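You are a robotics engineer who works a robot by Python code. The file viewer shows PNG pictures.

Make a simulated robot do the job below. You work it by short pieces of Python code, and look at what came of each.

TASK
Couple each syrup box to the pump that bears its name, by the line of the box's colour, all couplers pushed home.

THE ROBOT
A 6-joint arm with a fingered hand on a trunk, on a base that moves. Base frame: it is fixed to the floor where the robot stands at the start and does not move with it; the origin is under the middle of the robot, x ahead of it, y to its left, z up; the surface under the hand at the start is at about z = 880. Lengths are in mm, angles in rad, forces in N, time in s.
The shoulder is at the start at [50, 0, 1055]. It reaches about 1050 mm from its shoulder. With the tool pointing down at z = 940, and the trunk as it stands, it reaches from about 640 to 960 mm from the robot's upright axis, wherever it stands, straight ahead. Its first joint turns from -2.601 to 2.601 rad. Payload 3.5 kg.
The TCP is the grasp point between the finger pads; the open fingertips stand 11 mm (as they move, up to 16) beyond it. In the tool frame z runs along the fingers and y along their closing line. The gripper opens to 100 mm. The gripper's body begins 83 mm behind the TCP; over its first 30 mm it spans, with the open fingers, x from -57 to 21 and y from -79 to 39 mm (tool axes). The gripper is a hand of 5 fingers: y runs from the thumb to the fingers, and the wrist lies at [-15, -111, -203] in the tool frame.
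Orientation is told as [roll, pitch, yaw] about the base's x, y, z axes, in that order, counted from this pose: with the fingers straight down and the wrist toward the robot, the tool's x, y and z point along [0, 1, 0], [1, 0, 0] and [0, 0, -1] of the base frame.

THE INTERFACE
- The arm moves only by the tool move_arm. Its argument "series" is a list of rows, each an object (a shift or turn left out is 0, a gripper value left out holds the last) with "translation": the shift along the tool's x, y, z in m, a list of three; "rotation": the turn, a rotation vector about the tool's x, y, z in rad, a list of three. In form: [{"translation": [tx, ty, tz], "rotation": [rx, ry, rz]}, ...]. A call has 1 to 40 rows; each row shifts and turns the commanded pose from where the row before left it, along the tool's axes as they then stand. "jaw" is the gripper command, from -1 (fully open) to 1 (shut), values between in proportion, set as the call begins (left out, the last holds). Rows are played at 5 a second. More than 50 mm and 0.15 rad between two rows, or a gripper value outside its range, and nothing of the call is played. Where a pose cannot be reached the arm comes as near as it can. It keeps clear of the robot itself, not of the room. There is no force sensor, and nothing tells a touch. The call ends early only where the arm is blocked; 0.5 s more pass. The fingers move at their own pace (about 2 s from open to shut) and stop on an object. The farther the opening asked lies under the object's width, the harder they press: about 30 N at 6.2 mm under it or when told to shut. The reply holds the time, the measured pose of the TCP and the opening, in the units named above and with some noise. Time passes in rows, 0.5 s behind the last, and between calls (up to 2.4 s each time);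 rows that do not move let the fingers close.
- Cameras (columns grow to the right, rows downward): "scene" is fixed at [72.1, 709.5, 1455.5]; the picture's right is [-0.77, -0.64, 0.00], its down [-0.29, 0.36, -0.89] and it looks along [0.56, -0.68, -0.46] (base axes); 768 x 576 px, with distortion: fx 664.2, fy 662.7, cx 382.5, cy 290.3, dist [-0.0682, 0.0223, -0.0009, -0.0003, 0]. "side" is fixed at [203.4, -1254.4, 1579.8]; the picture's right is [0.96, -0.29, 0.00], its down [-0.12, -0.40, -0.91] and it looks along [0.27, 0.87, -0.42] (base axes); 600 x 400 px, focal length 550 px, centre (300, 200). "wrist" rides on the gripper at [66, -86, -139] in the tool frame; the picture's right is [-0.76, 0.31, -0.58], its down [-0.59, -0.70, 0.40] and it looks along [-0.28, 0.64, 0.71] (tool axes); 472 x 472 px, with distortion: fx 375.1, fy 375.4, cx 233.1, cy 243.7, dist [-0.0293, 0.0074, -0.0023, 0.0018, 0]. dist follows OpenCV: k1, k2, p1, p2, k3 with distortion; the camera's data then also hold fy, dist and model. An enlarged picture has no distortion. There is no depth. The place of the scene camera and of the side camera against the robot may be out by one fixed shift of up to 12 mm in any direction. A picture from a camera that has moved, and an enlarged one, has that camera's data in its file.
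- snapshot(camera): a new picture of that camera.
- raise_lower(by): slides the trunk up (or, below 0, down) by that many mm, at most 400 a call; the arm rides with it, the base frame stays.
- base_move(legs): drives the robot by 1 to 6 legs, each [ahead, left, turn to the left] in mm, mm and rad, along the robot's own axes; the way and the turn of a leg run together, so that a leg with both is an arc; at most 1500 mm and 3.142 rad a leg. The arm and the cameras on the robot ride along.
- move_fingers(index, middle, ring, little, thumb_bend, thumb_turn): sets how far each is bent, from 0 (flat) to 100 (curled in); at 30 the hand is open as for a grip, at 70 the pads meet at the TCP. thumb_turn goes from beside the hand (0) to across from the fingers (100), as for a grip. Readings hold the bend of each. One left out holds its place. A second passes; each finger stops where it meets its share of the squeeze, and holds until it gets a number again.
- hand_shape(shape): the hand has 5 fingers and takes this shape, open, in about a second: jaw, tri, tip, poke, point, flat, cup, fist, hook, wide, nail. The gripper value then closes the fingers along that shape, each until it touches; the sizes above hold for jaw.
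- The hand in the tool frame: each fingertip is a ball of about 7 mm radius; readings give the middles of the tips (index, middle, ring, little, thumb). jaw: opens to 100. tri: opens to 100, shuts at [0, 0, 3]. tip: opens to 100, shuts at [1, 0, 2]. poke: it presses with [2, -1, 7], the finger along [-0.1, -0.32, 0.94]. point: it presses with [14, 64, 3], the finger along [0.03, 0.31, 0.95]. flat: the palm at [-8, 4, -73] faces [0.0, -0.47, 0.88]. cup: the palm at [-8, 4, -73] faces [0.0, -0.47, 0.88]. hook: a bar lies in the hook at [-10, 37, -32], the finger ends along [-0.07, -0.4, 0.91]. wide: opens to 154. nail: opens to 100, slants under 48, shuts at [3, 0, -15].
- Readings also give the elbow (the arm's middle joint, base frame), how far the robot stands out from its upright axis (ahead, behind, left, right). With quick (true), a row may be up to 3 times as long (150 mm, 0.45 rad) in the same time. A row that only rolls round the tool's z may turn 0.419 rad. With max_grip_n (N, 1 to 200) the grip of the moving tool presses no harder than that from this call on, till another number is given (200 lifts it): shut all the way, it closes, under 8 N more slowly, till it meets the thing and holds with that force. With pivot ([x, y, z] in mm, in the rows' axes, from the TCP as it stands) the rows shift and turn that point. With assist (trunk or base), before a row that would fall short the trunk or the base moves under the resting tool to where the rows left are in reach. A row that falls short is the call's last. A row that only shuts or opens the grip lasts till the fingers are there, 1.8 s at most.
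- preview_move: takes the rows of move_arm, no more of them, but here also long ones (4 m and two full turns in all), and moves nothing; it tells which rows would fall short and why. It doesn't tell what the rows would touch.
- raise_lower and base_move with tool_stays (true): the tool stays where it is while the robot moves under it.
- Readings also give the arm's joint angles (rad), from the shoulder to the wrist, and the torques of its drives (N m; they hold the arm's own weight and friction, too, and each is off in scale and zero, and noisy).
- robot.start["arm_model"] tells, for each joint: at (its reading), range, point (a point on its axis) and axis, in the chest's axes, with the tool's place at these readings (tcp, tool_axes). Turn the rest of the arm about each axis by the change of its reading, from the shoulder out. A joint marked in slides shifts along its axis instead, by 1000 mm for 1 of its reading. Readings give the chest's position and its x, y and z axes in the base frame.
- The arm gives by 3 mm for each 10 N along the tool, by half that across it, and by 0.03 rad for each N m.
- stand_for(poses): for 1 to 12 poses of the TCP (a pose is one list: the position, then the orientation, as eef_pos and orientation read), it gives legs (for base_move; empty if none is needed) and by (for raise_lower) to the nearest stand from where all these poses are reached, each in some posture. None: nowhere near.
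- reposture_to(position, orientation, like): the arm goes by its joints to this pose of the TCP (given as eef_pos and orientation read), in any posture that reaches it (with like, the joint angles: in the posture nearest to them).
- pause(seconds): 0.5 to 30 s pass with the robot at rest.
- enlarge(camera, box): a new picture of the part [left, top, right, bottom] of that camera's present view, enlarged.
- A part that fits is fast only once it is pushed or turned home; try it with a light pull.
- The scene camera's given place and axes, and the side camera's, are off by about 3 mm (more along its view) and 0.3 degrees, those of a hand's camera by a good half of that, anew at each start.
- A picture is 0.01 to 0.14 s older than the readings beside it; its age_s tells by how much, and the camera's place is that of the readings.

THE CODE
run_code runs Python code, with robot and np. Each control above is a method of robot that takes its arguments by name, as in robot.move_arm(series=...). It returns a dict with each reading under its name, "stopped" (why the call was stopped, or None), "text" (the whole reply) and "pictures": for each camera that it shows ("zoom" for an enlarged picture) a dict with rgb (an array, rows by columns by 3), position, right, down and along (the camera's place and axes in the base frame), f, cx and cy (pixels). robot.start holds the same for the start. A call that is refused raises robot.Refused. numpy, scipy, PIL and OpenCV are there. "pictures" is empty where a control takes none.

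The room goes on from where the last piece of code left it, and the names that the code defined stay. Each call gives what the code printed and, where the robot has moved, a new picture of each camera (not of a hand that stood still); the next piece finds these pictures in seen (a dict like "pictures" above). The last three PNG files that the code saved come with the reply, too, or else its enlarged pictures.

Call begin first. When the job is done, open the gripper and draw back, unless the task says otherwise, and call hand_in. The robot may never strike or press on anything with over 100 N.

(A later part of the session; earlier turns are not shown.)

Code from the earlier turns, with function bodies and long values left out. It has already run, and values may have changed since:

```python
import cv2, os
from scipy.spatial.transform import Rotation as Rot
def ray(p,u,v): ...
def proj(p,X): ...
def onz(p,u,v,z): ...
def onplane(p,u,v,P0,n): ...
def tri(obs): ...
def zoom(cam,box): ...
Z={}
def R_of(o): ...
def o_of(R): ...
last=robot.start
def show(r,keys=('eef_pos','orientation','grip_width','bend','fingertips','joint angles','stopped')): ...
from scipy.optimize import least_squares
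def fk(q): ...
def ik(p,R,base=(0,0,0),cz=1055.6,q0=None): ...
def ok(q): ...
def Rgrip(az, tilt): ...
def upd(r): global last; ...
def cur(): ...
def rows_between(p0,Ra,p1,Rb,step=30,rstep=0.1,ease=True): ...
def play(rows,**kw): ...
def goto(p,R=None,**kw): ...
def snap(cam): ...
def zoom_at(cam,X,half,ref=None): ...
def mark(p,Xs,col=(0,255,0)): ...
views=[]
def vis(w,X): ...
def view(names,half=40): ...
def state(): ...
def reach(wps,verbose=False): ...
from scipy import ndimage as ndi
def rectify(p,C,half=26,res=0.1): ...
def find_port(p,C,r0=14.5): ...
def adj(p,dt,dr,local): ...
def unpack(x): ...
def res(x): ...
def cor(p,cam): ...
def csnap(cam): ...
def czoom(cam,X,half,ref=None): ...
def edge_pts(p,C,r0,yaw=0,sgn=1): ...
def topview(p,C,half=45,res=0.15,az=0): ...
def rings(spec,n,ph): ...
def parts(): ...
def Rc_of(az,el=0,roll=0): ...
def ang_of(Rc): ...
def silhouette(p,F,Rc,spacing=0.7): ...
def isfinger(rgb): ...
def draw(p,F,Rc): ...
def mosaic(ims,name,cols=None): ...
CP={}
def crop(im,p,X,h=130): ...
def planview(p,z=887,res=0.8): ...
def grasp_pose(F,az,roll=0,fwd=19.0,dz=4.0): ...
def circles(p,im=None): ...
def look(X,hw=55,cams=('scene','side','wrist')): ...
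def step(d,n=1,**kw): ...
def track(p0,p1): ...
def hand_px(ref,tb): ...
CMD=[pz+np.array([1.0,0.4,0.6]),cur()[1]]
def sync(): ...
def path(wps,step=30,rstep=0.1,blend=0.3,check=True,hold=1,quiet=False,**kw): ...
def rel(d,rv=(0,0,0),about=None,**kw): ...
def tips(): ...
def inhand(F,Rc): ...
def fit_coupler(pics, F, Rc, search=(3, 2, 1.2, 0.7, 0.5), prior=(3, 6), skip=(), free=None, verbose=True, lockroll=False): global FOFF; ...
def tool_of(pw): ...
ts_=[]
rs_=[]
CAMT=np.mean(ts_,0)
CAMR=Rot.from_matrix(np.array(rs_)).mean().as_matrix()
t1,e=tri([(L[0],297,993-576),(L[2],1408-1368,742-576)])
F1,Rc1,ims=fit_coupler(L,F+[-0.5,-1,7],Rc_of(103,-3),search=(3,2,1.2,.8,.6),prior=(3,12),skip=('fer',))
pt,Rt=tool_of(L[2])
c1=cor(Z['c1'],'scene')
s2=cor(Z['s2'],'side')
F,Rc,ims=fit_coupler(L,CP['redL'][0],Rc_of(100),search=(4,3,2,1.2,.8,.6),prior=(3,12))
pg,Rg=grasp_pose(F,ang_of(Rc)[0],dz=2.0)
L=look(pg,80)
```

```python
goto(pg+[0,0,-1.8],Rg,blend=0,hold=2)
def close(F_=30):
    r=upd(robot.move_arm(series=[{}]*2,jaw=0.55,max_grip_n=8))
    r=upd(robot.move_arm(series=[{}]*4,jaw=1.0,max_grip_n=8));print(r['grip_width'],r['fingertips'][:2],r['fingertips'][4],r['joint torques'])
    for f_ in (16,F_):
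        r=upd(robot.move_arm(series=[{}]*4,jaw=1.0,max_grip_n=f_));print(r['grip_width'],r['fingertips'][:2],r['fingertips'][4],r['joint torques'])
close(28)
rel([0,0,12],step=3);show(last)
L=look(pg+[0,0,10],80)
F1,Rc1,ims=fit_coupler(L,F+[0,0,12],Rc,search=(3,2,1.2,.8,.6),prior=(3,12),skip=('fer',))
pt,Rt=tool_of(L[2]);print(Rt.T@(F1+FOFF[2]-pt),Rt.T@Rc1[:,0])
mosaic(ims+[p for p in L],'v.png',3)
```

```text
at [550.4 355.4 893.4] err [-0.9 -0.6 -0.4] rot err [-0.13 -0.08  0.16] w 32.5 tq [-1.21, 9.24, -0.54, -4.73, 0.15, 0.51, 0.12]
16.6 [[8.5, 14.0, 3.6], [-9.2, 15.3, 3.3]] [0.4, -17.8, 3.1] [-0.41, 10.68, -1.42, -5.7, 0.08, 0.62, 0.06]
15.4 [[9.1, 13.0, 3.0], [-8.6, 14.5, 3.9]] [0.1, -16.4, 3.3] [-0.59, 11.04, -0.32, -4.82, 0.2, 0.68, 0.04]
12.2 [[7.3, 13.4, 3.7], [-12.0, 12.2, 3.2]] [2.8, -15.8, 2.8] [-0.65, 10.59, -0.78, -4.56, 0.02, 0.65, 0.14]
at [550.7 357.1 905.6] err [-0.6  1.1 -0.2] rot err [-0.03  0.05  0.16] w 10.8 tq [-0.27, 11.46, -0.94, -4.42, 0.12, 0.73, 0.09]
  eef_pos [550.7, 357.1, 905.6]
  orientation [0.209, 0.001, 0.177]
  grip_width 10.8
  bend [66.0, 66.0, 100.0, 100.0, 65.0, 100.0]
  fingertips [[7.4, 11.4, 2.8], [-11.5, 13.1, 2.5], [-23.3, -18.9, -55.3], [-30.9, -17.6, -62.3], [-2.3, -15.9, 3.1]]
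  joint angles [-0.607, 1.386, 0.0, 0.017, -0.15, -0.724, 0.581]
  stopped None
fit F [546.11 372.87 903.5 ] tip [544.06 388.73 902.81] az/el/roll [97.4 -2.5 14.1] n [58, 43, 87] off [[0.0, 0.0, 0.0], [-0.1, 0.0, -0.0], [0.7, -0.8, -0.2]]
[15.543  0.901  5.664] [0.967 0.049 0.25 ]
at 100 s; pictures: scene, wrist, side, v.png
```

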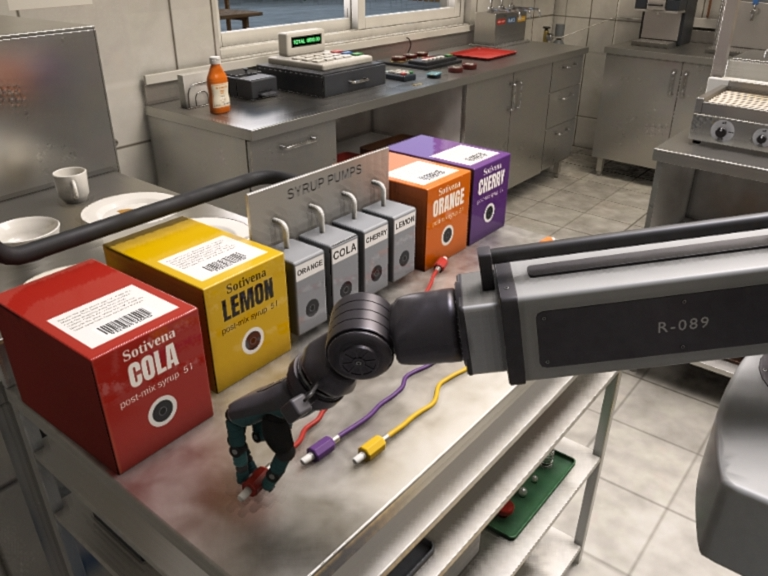

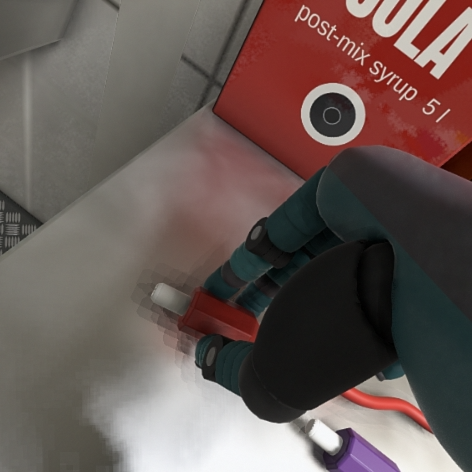

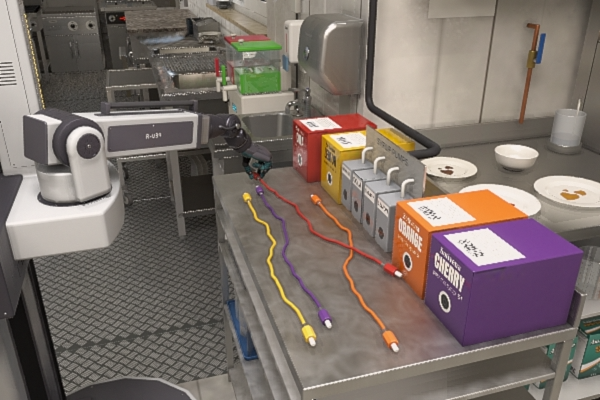

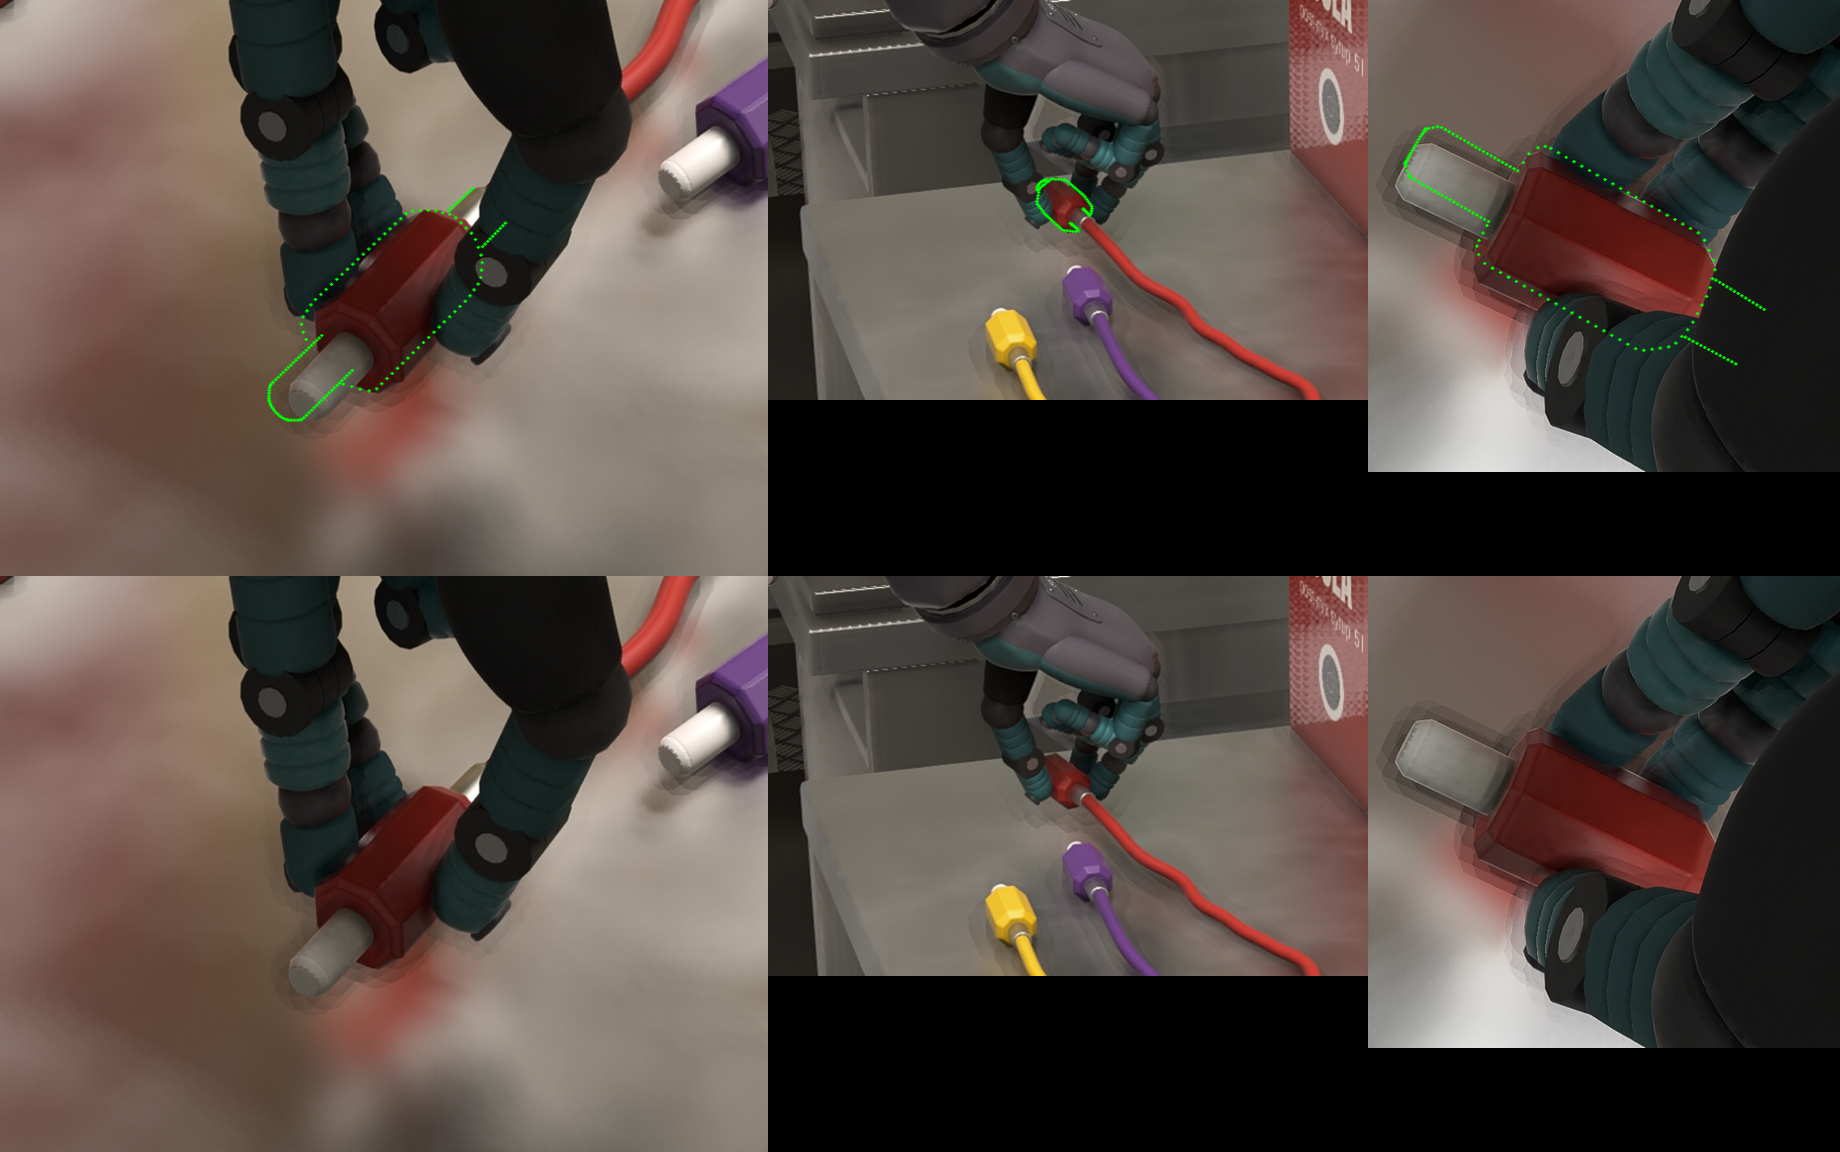

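```python
import time
def pj(p,X):
    X=X-p['position'];zc=X@p['along'];return np.stack([p['f']*(X@p['right'])/zc+p['cx'],p.get('fy',p['f'])*(X@p['down'])/zc+p['cy']],-1)
def coarse(pics,F,Rc,sp=2.5,sa=5,sroll=10,skip=(),seed=0,N=3000):
    rng=np.random.default_rng(seed);D=[]
    for p in pics:
        Lab=cv2.cvtColor(p['rgb'],cv2.COLOR_RGB2LAB).astype(np.float32);sc=p['f']/np.dot(F-p['position'],p['along'])
        Lab=ndi.gaussian_filter(Lab,(1,1,0));Lab[...,0]=45*np.log(Lab[...,0]+15)
        gx=np.gradient(Lab,axis=1);gy=np.gradient(Lab,axis=0);E=[]
        for k in range(8):
            a=k*np.pi/8;g=np.linalg.norm((gx*np.cos(a)+gy*np.sin(a))*[1,1.5,1.5],axis=2);gt=np.linalg.norm((-gx*np.sin(a)+gy*np.cos(a))*[1,1.5,1.5],axis=2)
            E.append(np.clip(g-gt,0,3.5))
        fg=isfinger(p['rgb'].reshape(-1,3)).reshape(Lab.shape[:2]);fg=ndi.binary_opening(fg,iterations=2)
        D.append((p,sc,np.array(E),fg))
    mu=np.zeros(6);sd=np.array([sp,sp,sp,sroll,sa,sa],float);sd0=sd.copy();Fc,Rcc=F.copy(),Rc.copy()
    for it,blur in enumerate([1.0,0.7,0.5,0.35,0.25]):
        X=rng.normal(size=(N,6))*sd+mu;X[0]=mu
        Rs=Rc@Rot.from_rotvec(np.radians(X[:,3:])).as_matrix();Fs=F+X[:,:3];tot=np.zeros(N)
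        Rm=Rc@Rot.from_rotvec(np.radians(mu[3:])).as_matrix()
        for p,sc,E,fg in D:
            sil=[s_ for s_ in silhouette(p,F+mu[:3],Rm,1.2)[0] if s_[0] not in skip]
            if len(sil)>90: sil=[sil[i] for i in np.linspace(0,len(sil)-1,90).astype(int)]
            Xm=np.array([s_[1] for s_ in sil]);nn=np.array([s_[3] for s_ in sil]);kb=np.round(np.arctan2(nn[:,1],nn[:,0])/(np.pi/8)).astype(int)%8
            Eb=np.array([cv2.GaussianBlur(cv2.dilate(e,np.ones((3,3))),(0,0),max(0.6,blur*sc)) for e in E])*max(1,blur*sc/1.5)
            uv=pj(p,Fs[:,None]+np.einsum('nij,mj->nmi',Rs,Xm));H,W=fg.shape
            ui=np.clip(np.round(uv).astype(int),0,[W-1,H-1]);val=np.minimum(Eb[kb[None],ui[...,1],ui[...,0]],3.5)
            ii=np.clip(np.round(uv-nn*max(2,1.0*sc)).astype(int),0,[W-1,H-1]);val=np.where(fg[ii[...,1],ii[...,0]],1.0,val)
            tot+=val.mean(1)*(0.6 if sc<2.6 else 1)
        tot-=0.012*((X/sd0)**2).sum(1)
        best=np.argsort(-tot)[:40];mu=X[best[:8]].mean(0) if it else X[best[:3]].mean(0);sd=np.maximum(X[best].std(0),sd*0.35)
    return F+mu[:3],Rc@Rot.from_rotvec(np.radians(mu[3:])).as_matrix(),tot.max()
def fit(pics,F,Rc,sp=2.5,sa=5,sroll=10,skip=(),**kw):
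    cs_=[coarse(pics,np.array(F,float),Rc,sp,sa,sroll,skip,seed) for seed in range(2)]
    F,Rc,s_=max(cs_,key=lambda c:c[2])
    return fit_coupler(pics,F,Rc,search=(1.5,1.0,.7,.5),prior=(3,8),skip=skip,**kw)
t=time.time()
F1,Rc1,ims=fit(L,F+[0,0,12],Rc,skip=('fer',));print(time.time()-t)
pt,Rt=tool_of(L[2]);print(Rt.T@(F1+FOFF[2]-pt),Rt.T@Rc1[:,0])
mosaic(ims,'v.png',3)
```

```text
fit F [542.82 371.84 904.85] tip [539.12 387.4  905.05] az/el/roll [103.4   0.7  -3.8] n [104, 51, 101] off [[-0.1, 0.1, -0.1], [0.1, -0.0, 0.0], [-0.0, -0.4, 1.2]]
10.091568946838379
[16.169 -3.241  2.969] [ 0.979 -0.056  0.195]
at 100 s; pictures: v.png
```

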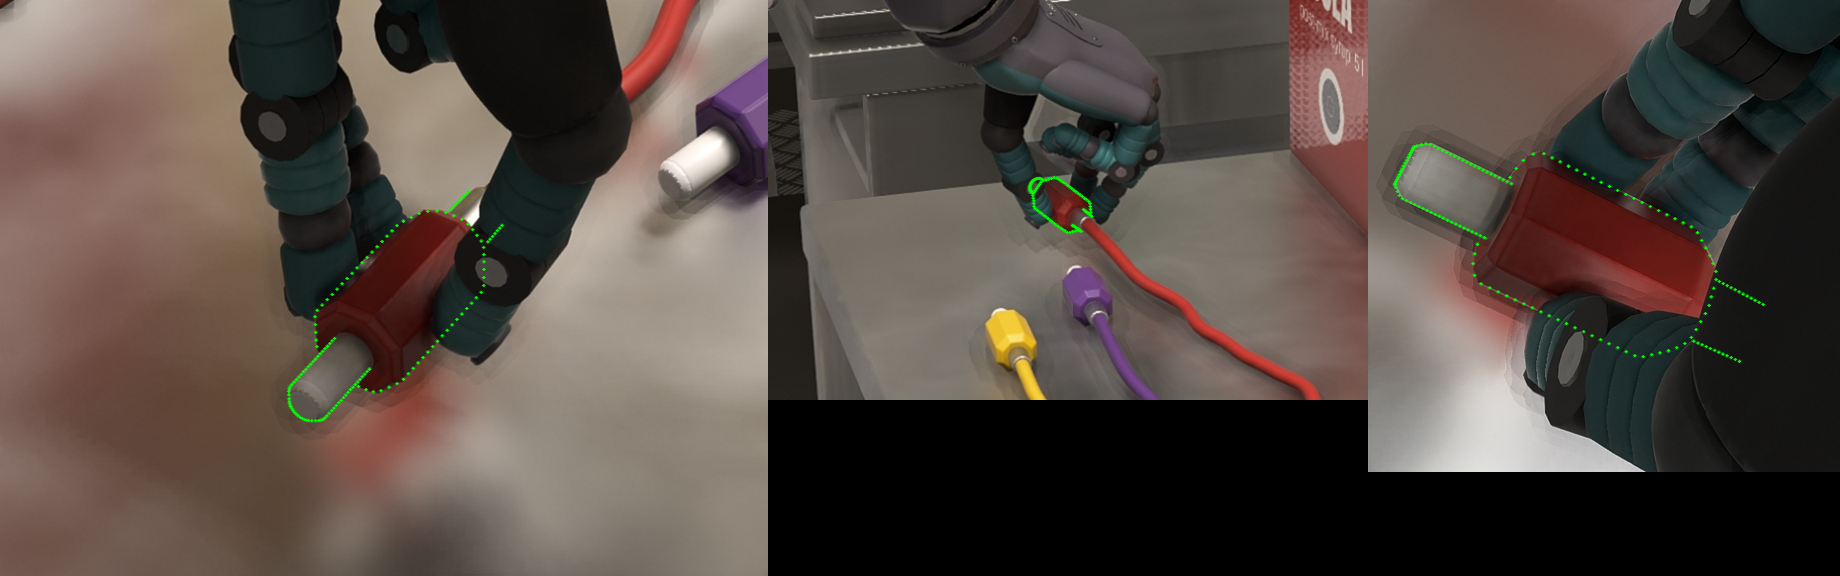

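```python
HOLD=[Rt.T@(F1+FOFF[2]-pt),Rt.T@Rc1]
path([([550,360,940],None),([535,480,975],None)],step=12)
def plan(name='plan.png',both=True):
    a=csnap('scene');b=csnap('side')
    mosaic([planview(a),planview(b)],name,1)
plan()
```

```text
at [533.5 479.1 975.1] err [-1.5 -0.9  0.1] rot err [-0.03  0.05  0.16] w 2.1 tq [-0.51, 12.55, -0.85, -1.3, 0.04, 0.85, 0.0]
at 104 s; pictures: scene, wrist, side, plan.png
```

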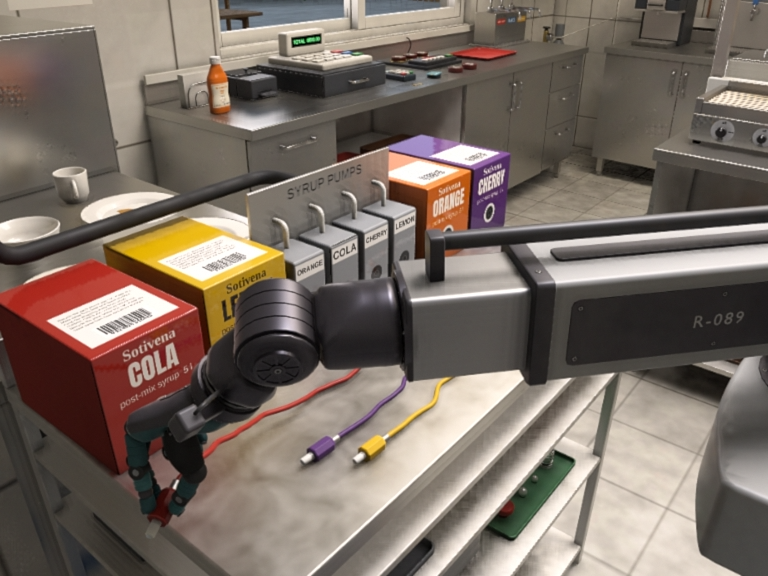

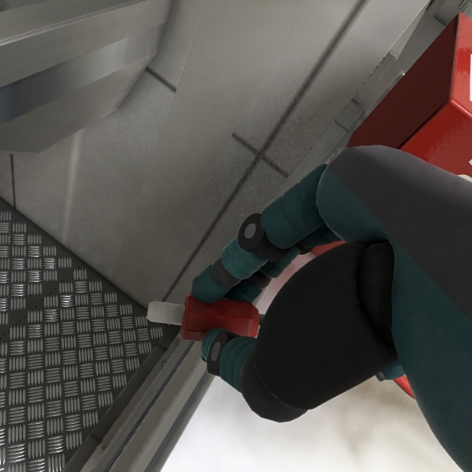

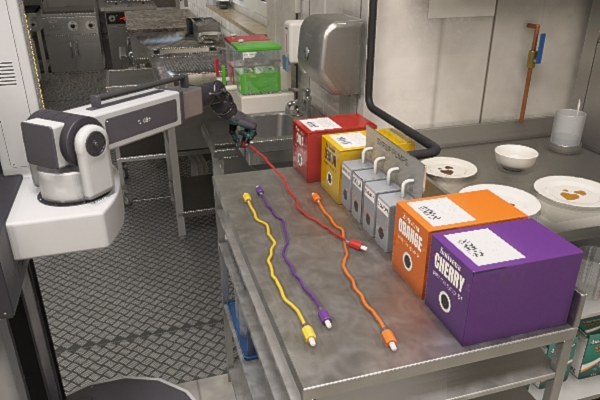

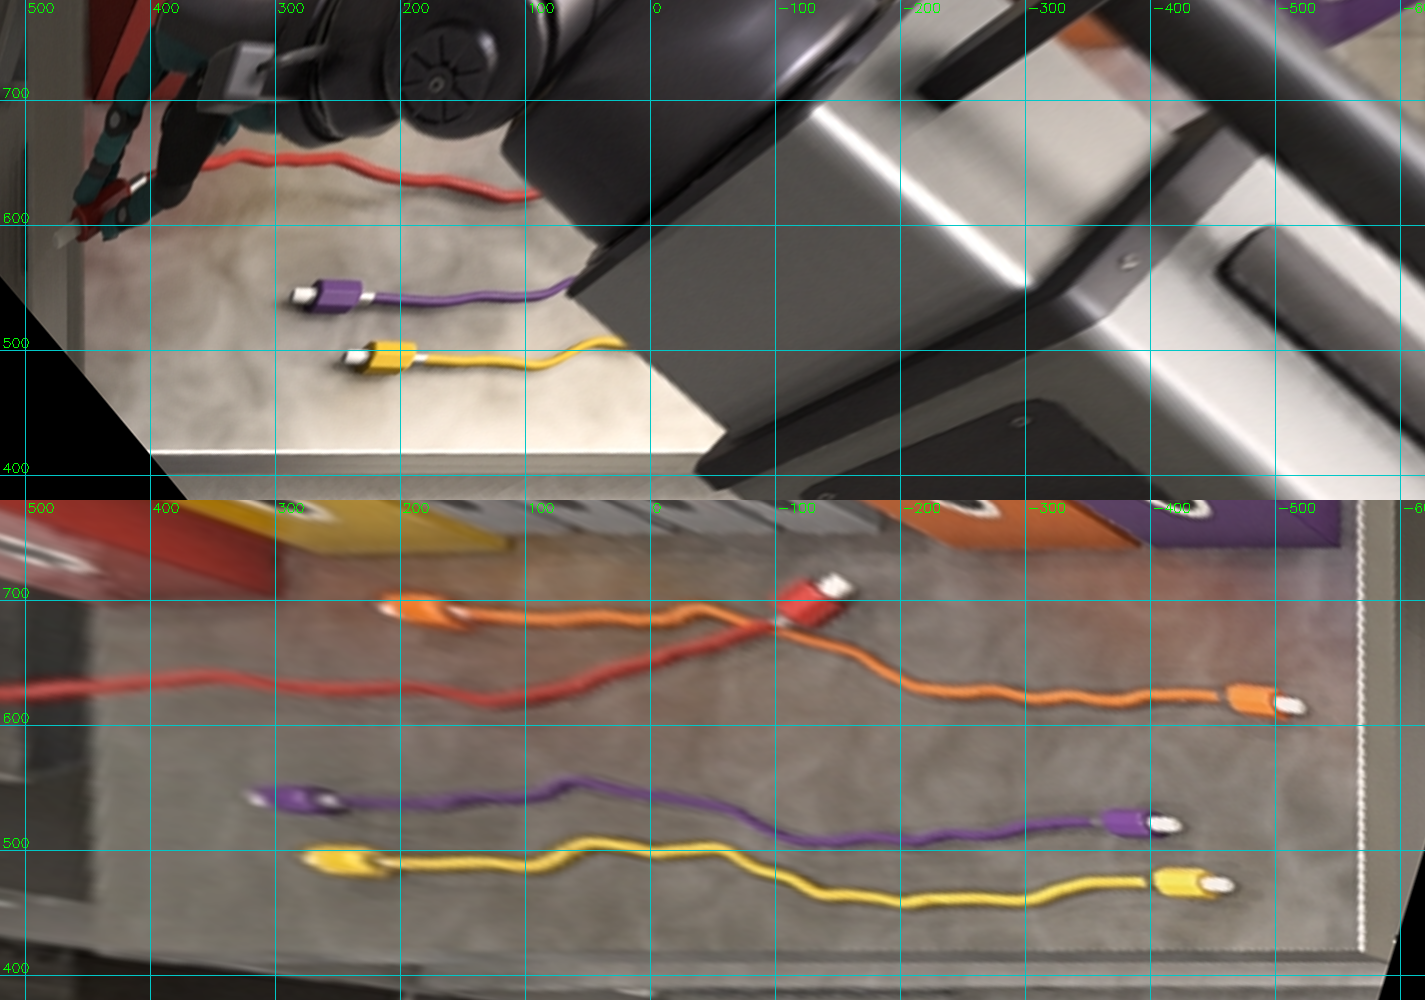

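```python
show(last)
L=look(CMD[0],80)
r=upd(robot.move_arm(series=[{}]*2,jaw=1.0,max_grip_n=12));show(r)
L2=look(CMD[0],80)
mosaic([circles(p) for p in L]+L2,'v.png',3)
```

```text
eef_pos [533.5, 479.1, 975.1]
  orientation [0.209, 0.001, 0.177]
  grip_width 2.1
  bend [70.0, 64.0, 100.0, 100.0, 65.0, 100.0]
  fingertips [[10.9, 5.8, 1.3], [-3.7, 14.5, 4.2], [-23.3, -18.9, -55.3], [-30.9, -17.6, -62.3], [-3.9, -12.8, 1.9]]
  joint angles [-0.806, 1.531, 0.0, 0.077, -0.283, -0.909, 0.805]
  stopped None
  eef_pos [533.5, 479.0, 975.1]
  orientation [0.209, 0.001, 0.177]
  grip_width 0.0
  bend [72.0, 72.0, 98.0, 100.0, 72.0, 100.0]
  fingertips [[8.8, 3.0, 0.7], [-8.3, 3.0, 1.6], [-22.6, -19.3, -48.0], [-30.4, -16.4, -58.1], [-0.3, 0.4, -0.1]]
  joint angles [-0.806, 1.531, 0.0, 0.077, -0.283, -0.909, 0.805]
  stopped None
at 107 s; pictures: scene, wrist, side, v.png
```

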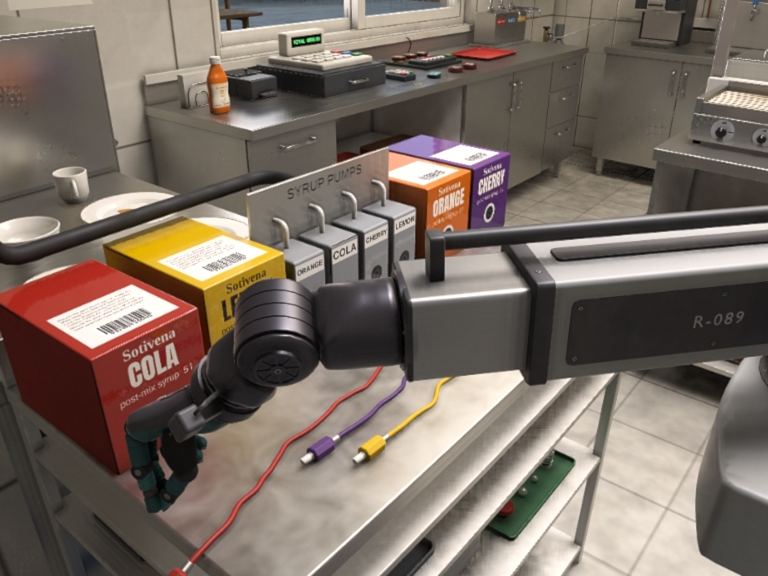

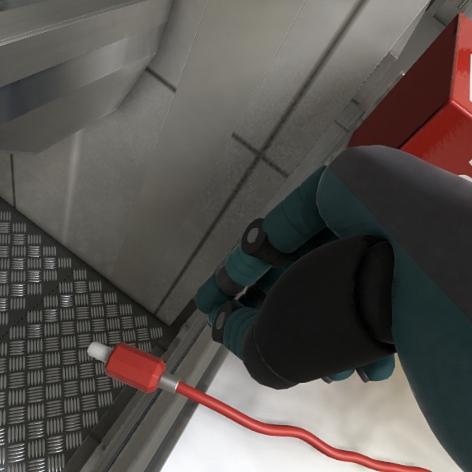

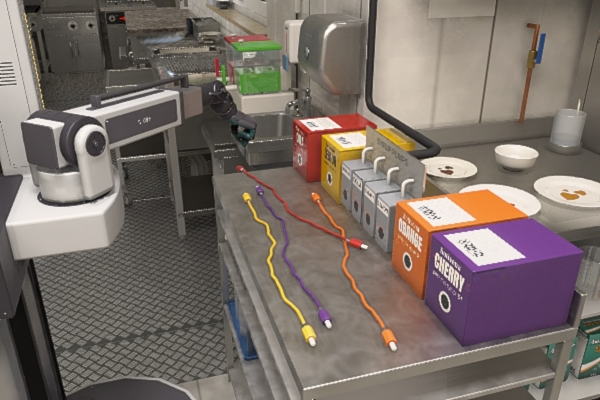

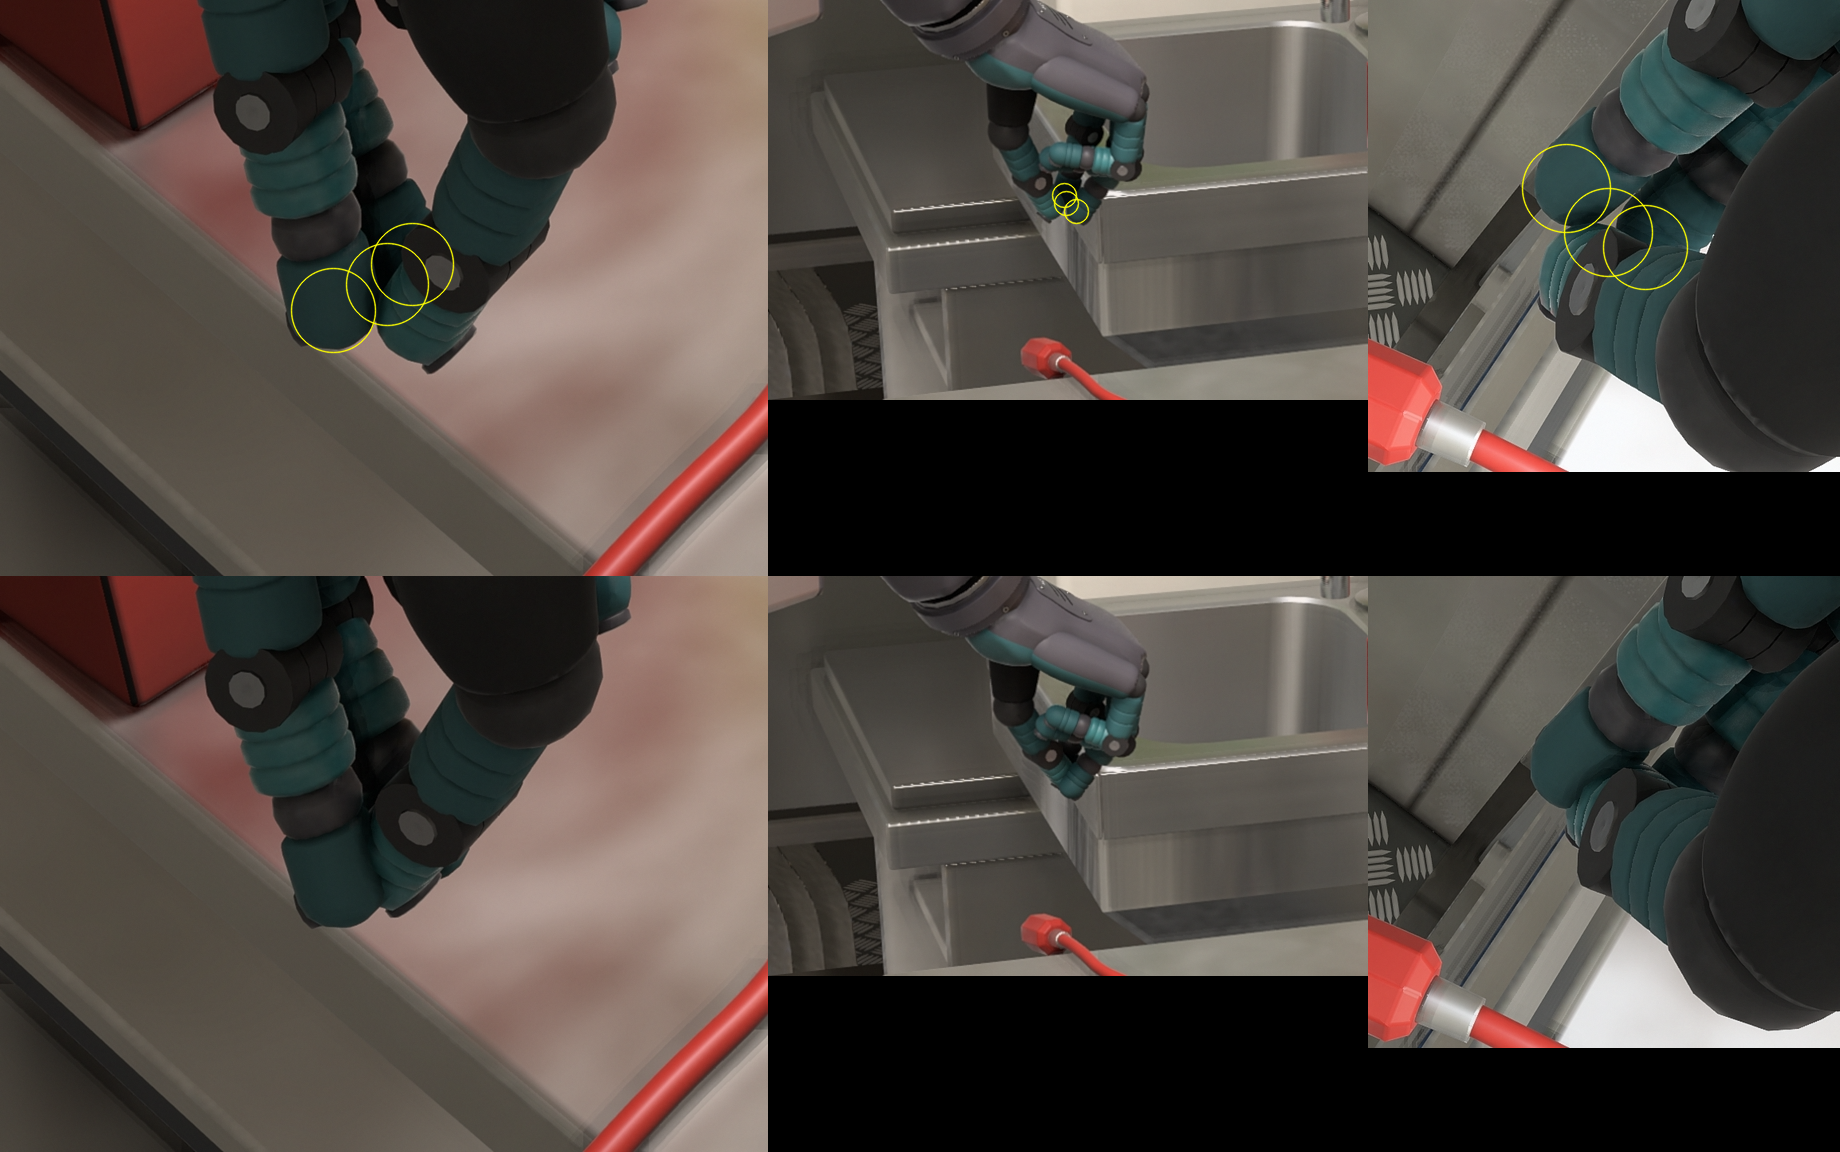

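```python
r=upd(robot.move_arm(series=[{}]*3,jaw=0.25,max_grip_n=200))
w=csnap('wrist');sd=csnap('side')
X,e=tri([(w,134,366),(sd,240,169)]);print(X,e)
L=[czoom('scene',X,48),czoom('side',X,33),czoom('wrist',X,65)]
mosaic(L,'v.png',3)
```

```text
[523.256 497.214 877.823] [0.34, 0.34]
at 108 s; pictures: scene, wrist, side, v.png
```

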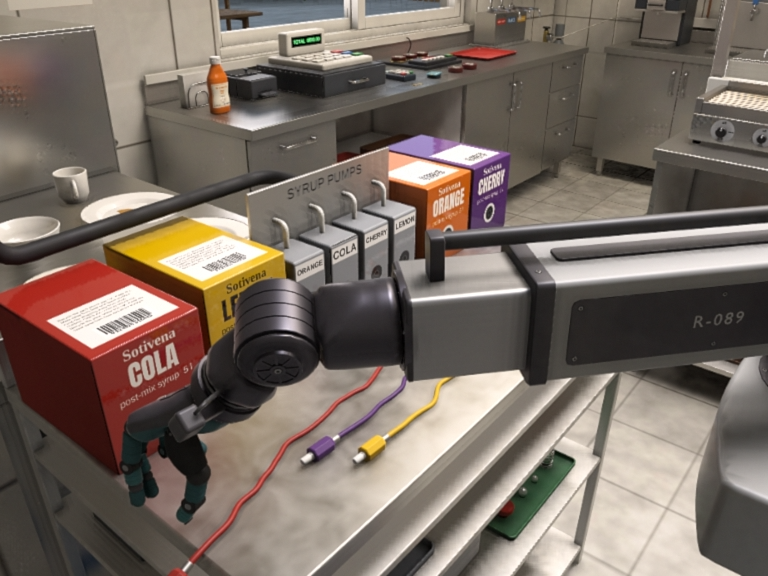

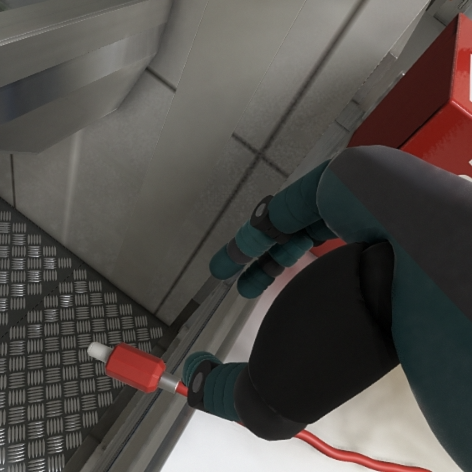

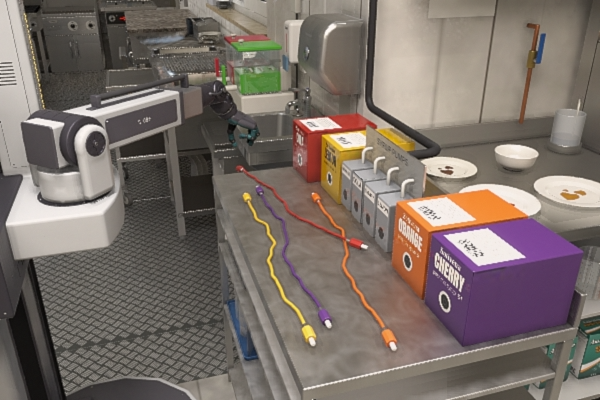

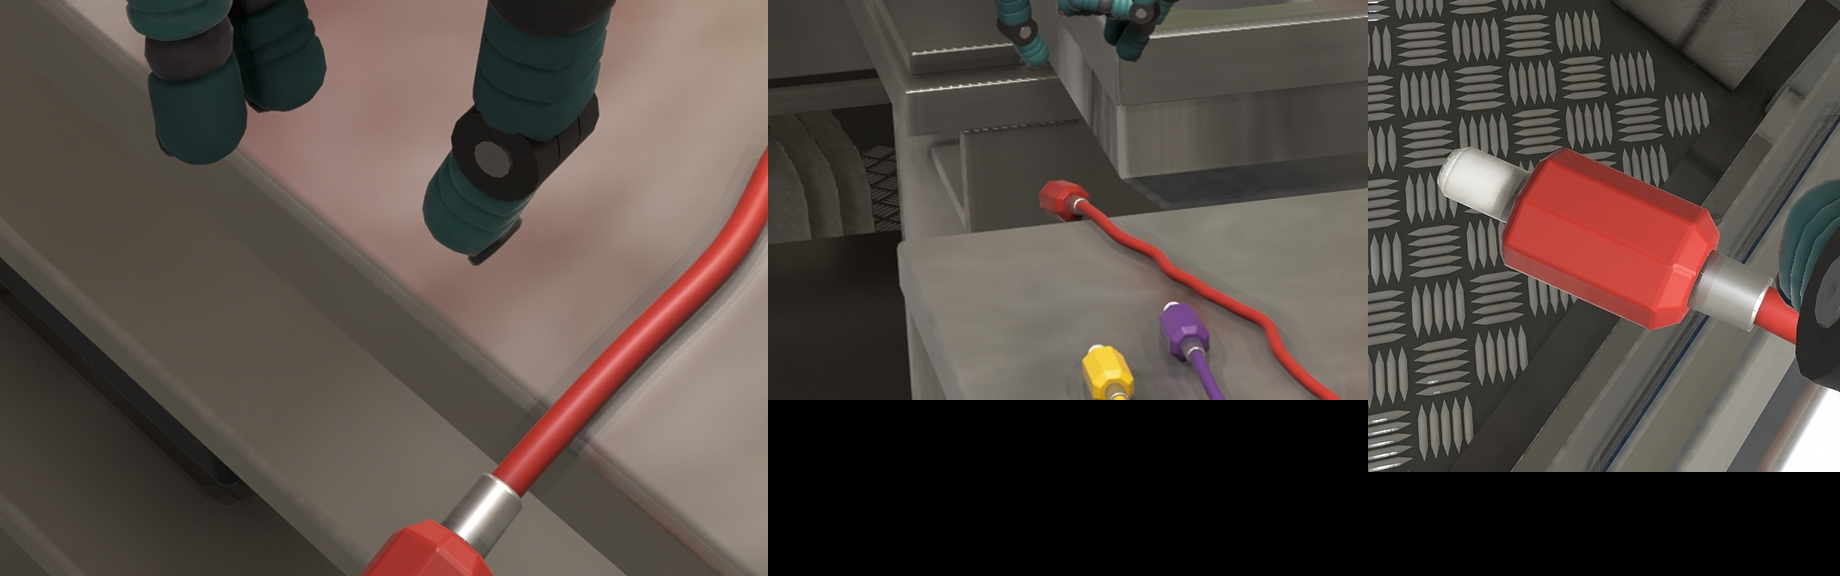

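```python
fe,e=tri([(L[0],508,484),(L[1],1078-768,205),(L[2],1766-1368,306)]);print(fe,e)
ax=(X-fe)/np.linalg.norm(X-fe);print(ax)
Rc=Rc_of(np.degrees(np.arctan2(ax[1],ax[0])),np.degrees(np.arcsin(ax[2])))
F,Rc,ims=fit(L,X+17*ax,Rc,sroll=20)
mosaic(ims,'v.png',3)
print(onz(L[0],585,447,883.6),onz(L[0],240,155,883.6),onz(L[1],1100-768,219,883.6))
print(tri([(L[1],1120-768,104),(w,172,0)]))
```

```text
[525.89  467.338 885.9  ] [0.7, 1.13, 1.72]
[-0.085  0.962 -0.26 ]
fit F [519.95 512.52 873.92] tip [517.5  527.96 870.49] az/el/roll [ 99.  -12.4   4.3] n [49, 60, 157] off [[-0.3, 0.1, -0.2], [0.2, -0.0, 0.1], [0.5, -0.7, 1.7]]
[522.749 452.981 883.6  ] [633.943 452.644 883.6  ] [533.281 448.49  883.6  ]
(array([589.248, 566.991, 977.406]), [70.16, 70.16])
at 108 s; pictures: v.png
```

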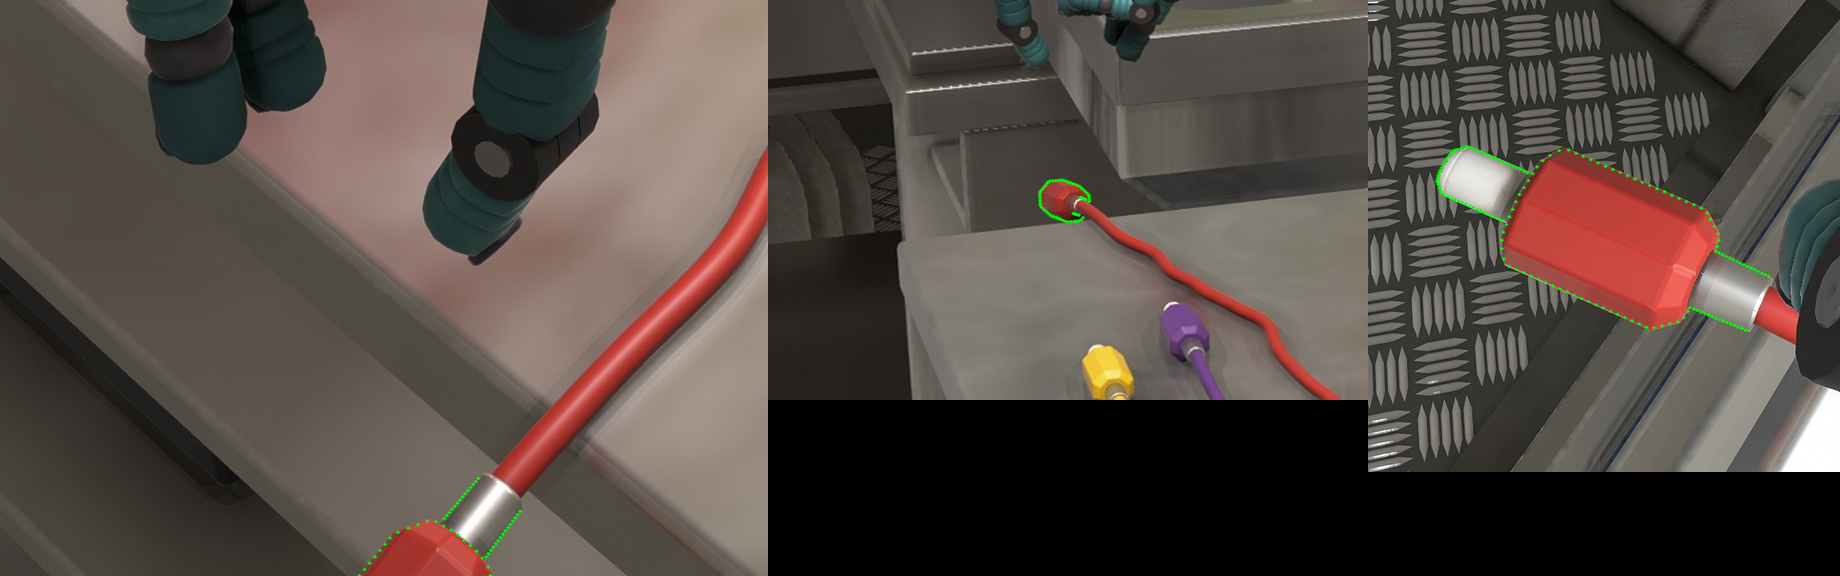

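```python
def grasp_pose3(F,Rc,fwd=21.0,dz=1.5,tilt=12,roll=0):
    az,el,_=ang_of(Rc);B=Rc_of(az,el,roll);R=B@Rgrip(0,tilt)
    return np.array(F)-fwd*B[:,0]+dz*B[:,2],R
pg,Rg=grasp_pose3(F,Rc)
path([(pg+[0,0,50],Rg),(pg+[0,0,10],Rg)],step=15)
goto(pg,Rg,step=4)
L=look(pg,80)
mosaic([circles(p,draw(p,F,Rc)) for p in L],'v.png',3)
```

```text
at [521.4 492.1 888.8] err [-1.7 -0.5 -1.1] rot err [0.02 0.   0.22] w 37.3 tq [-0.69, 13.55, -0.78, -4.9, -0.27, 0.47, 0.0]
at [523.6 492.4 880.1] err [ 0.5 -0.2  0.2] rot err [-0.09 -0.01  0.22] w 37.3 tq [-0.45, 13.86, -0.53, -5.07, -0.26, 0.38, -0.01]
at 112 s; pictures: scene, wrist, side, v.png
```

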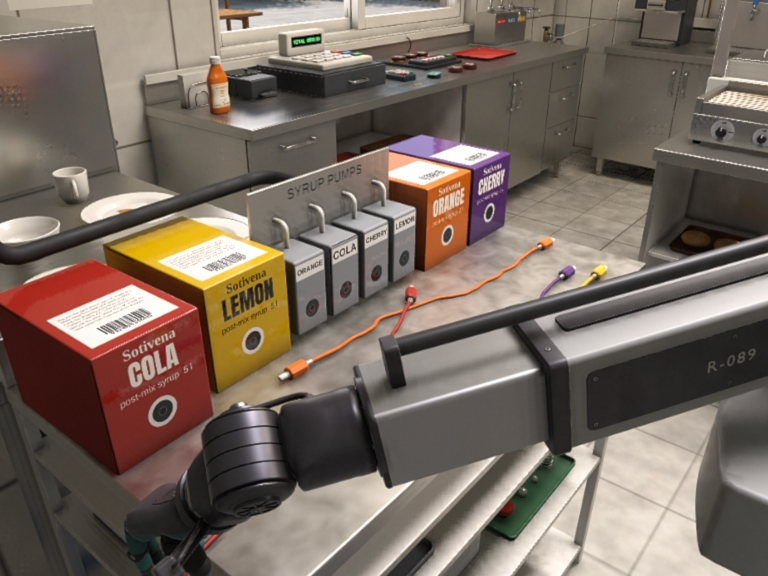

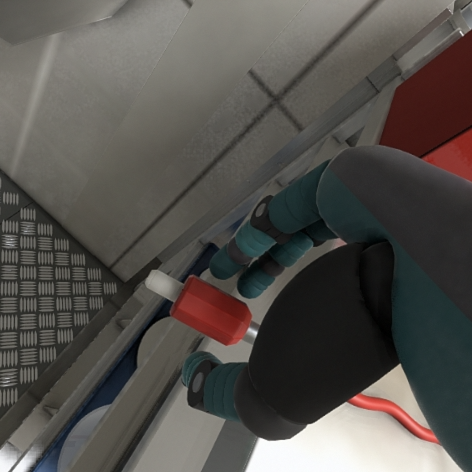

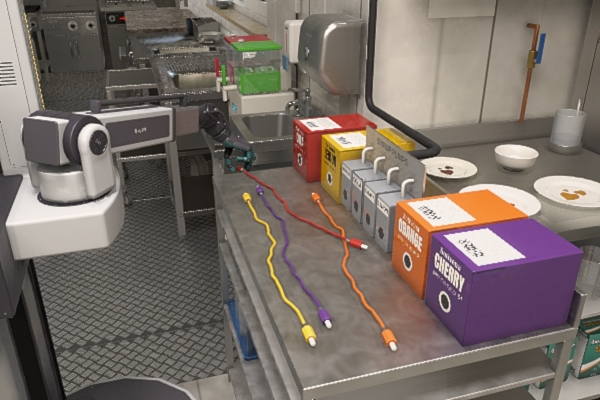

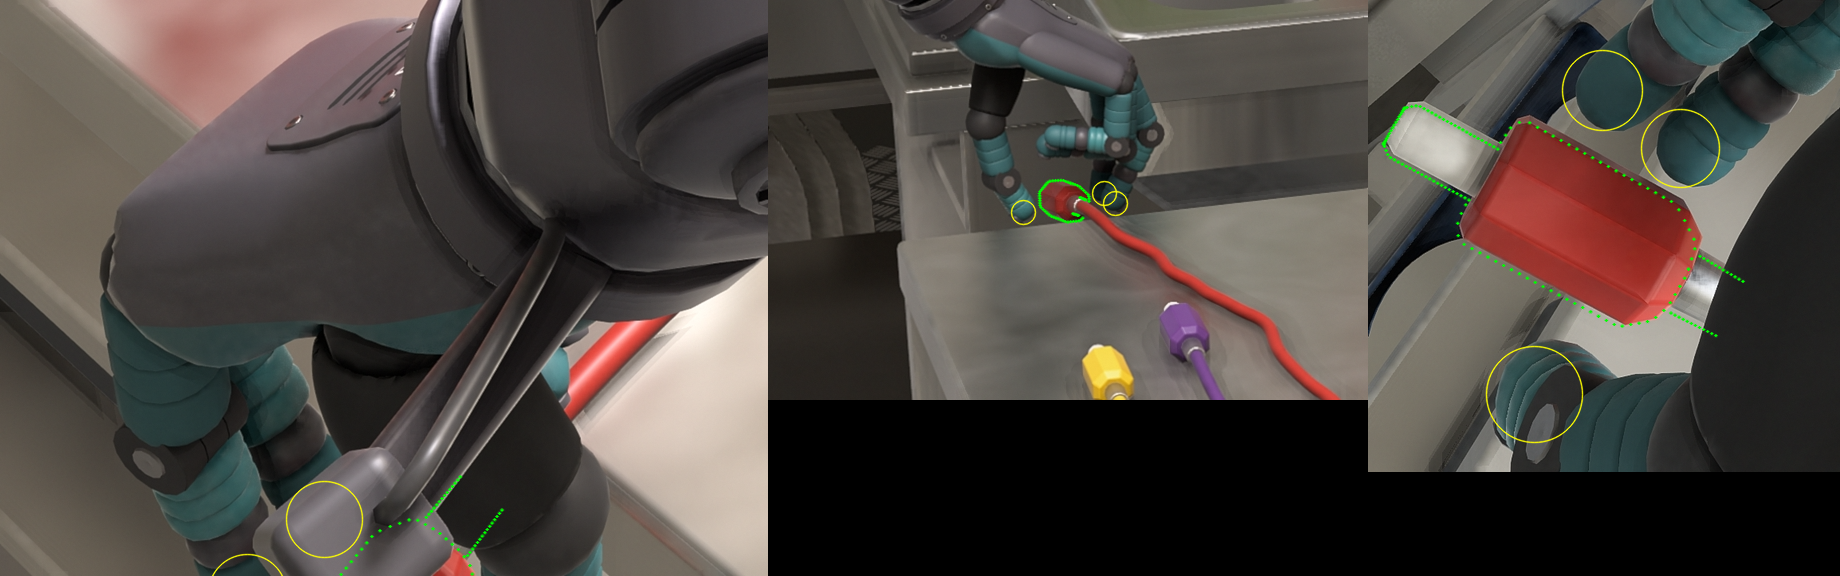

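```python
rel([0.7,0,-0.5])
WB=[120,240,280,400]
def wz(): return cor(zoom('wrist',WB),'wrist')
def st(r): print(r['clock'],'w',r['grip_width'],r['fingertips'][:2],r['fingertips'][4],r['bend'])
seqi=[]
r=upd(robot.move_arm(series=[{}]*3,jaw=0.5,max_grip_n=14));st(r);seqi.append(wz())
r=upd(robot.move_arm(series=[{}]*3,jaw=0.68,max_grip_n=14));st(r);seqi.append(wz())
for i in range(4):
    r=upd(robot.pause(seconds=2));st(r);seqi.append(wz())
mosaic(seqi,'v.png',3)
```

```text
at [524.3 492.9 878.5] err [ 0.3  0.4 -0.9] rot err [-0.06 -0.01  0.15] w 37.3 tq [-0.55, 13.08, -0.99, -5.14, -0.34, 0.39, 0.09]
114.2 w 24.6 [[8.7, 20.1, 4.6], [-8.9, 18.5, 4.0]] [-0.6, -18.9, 2.5] [60.0, 60.0, 94.0, 96.0, 60.0, 100.0]
115.7 w 17.2 [[8.3, 15.1, 3.5], [-8.0, 14.9, 3.7]] [0.2, -15.8, 2.5] [64.0, 64.0, 99.0, 100.0, 63.0, 100.0]
117.7 w 16.7 [[8.9, 16.2, 4.2], [-9.1, 14.1, 4.2]] [-0.5, -17.3, 3.1] [62.0, 63.0, 98.0, 100.0, 63.0, 100.0]
119.7 w 15.4 [[7.8, 15.7, 3.4], [-9.1, 14.1, 4.2]] [0.0, -19.1, 3.5] [62.0, 63.0, 97.0, 99.0, 63.0, 100.0]
121.7 w 15.6 [[7.8, 15.7, 3.4], [-9.1, 14.1, 4.2]] [-0.5, -16.5, 2.5] [62.0, 63.0, 98.0, 100.0, 63.0, 100.0]
123.7 w 16.0 [[9.1, 16.0, 3.9], [-9.1, 14.1, 4.2]] [-0.5, -16.5, 2.5] [62.0, 64.0, 96.0, 98.0, 63.0, 100.0]
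at 124 s; pictures: scene, wrist, side, v.png
```

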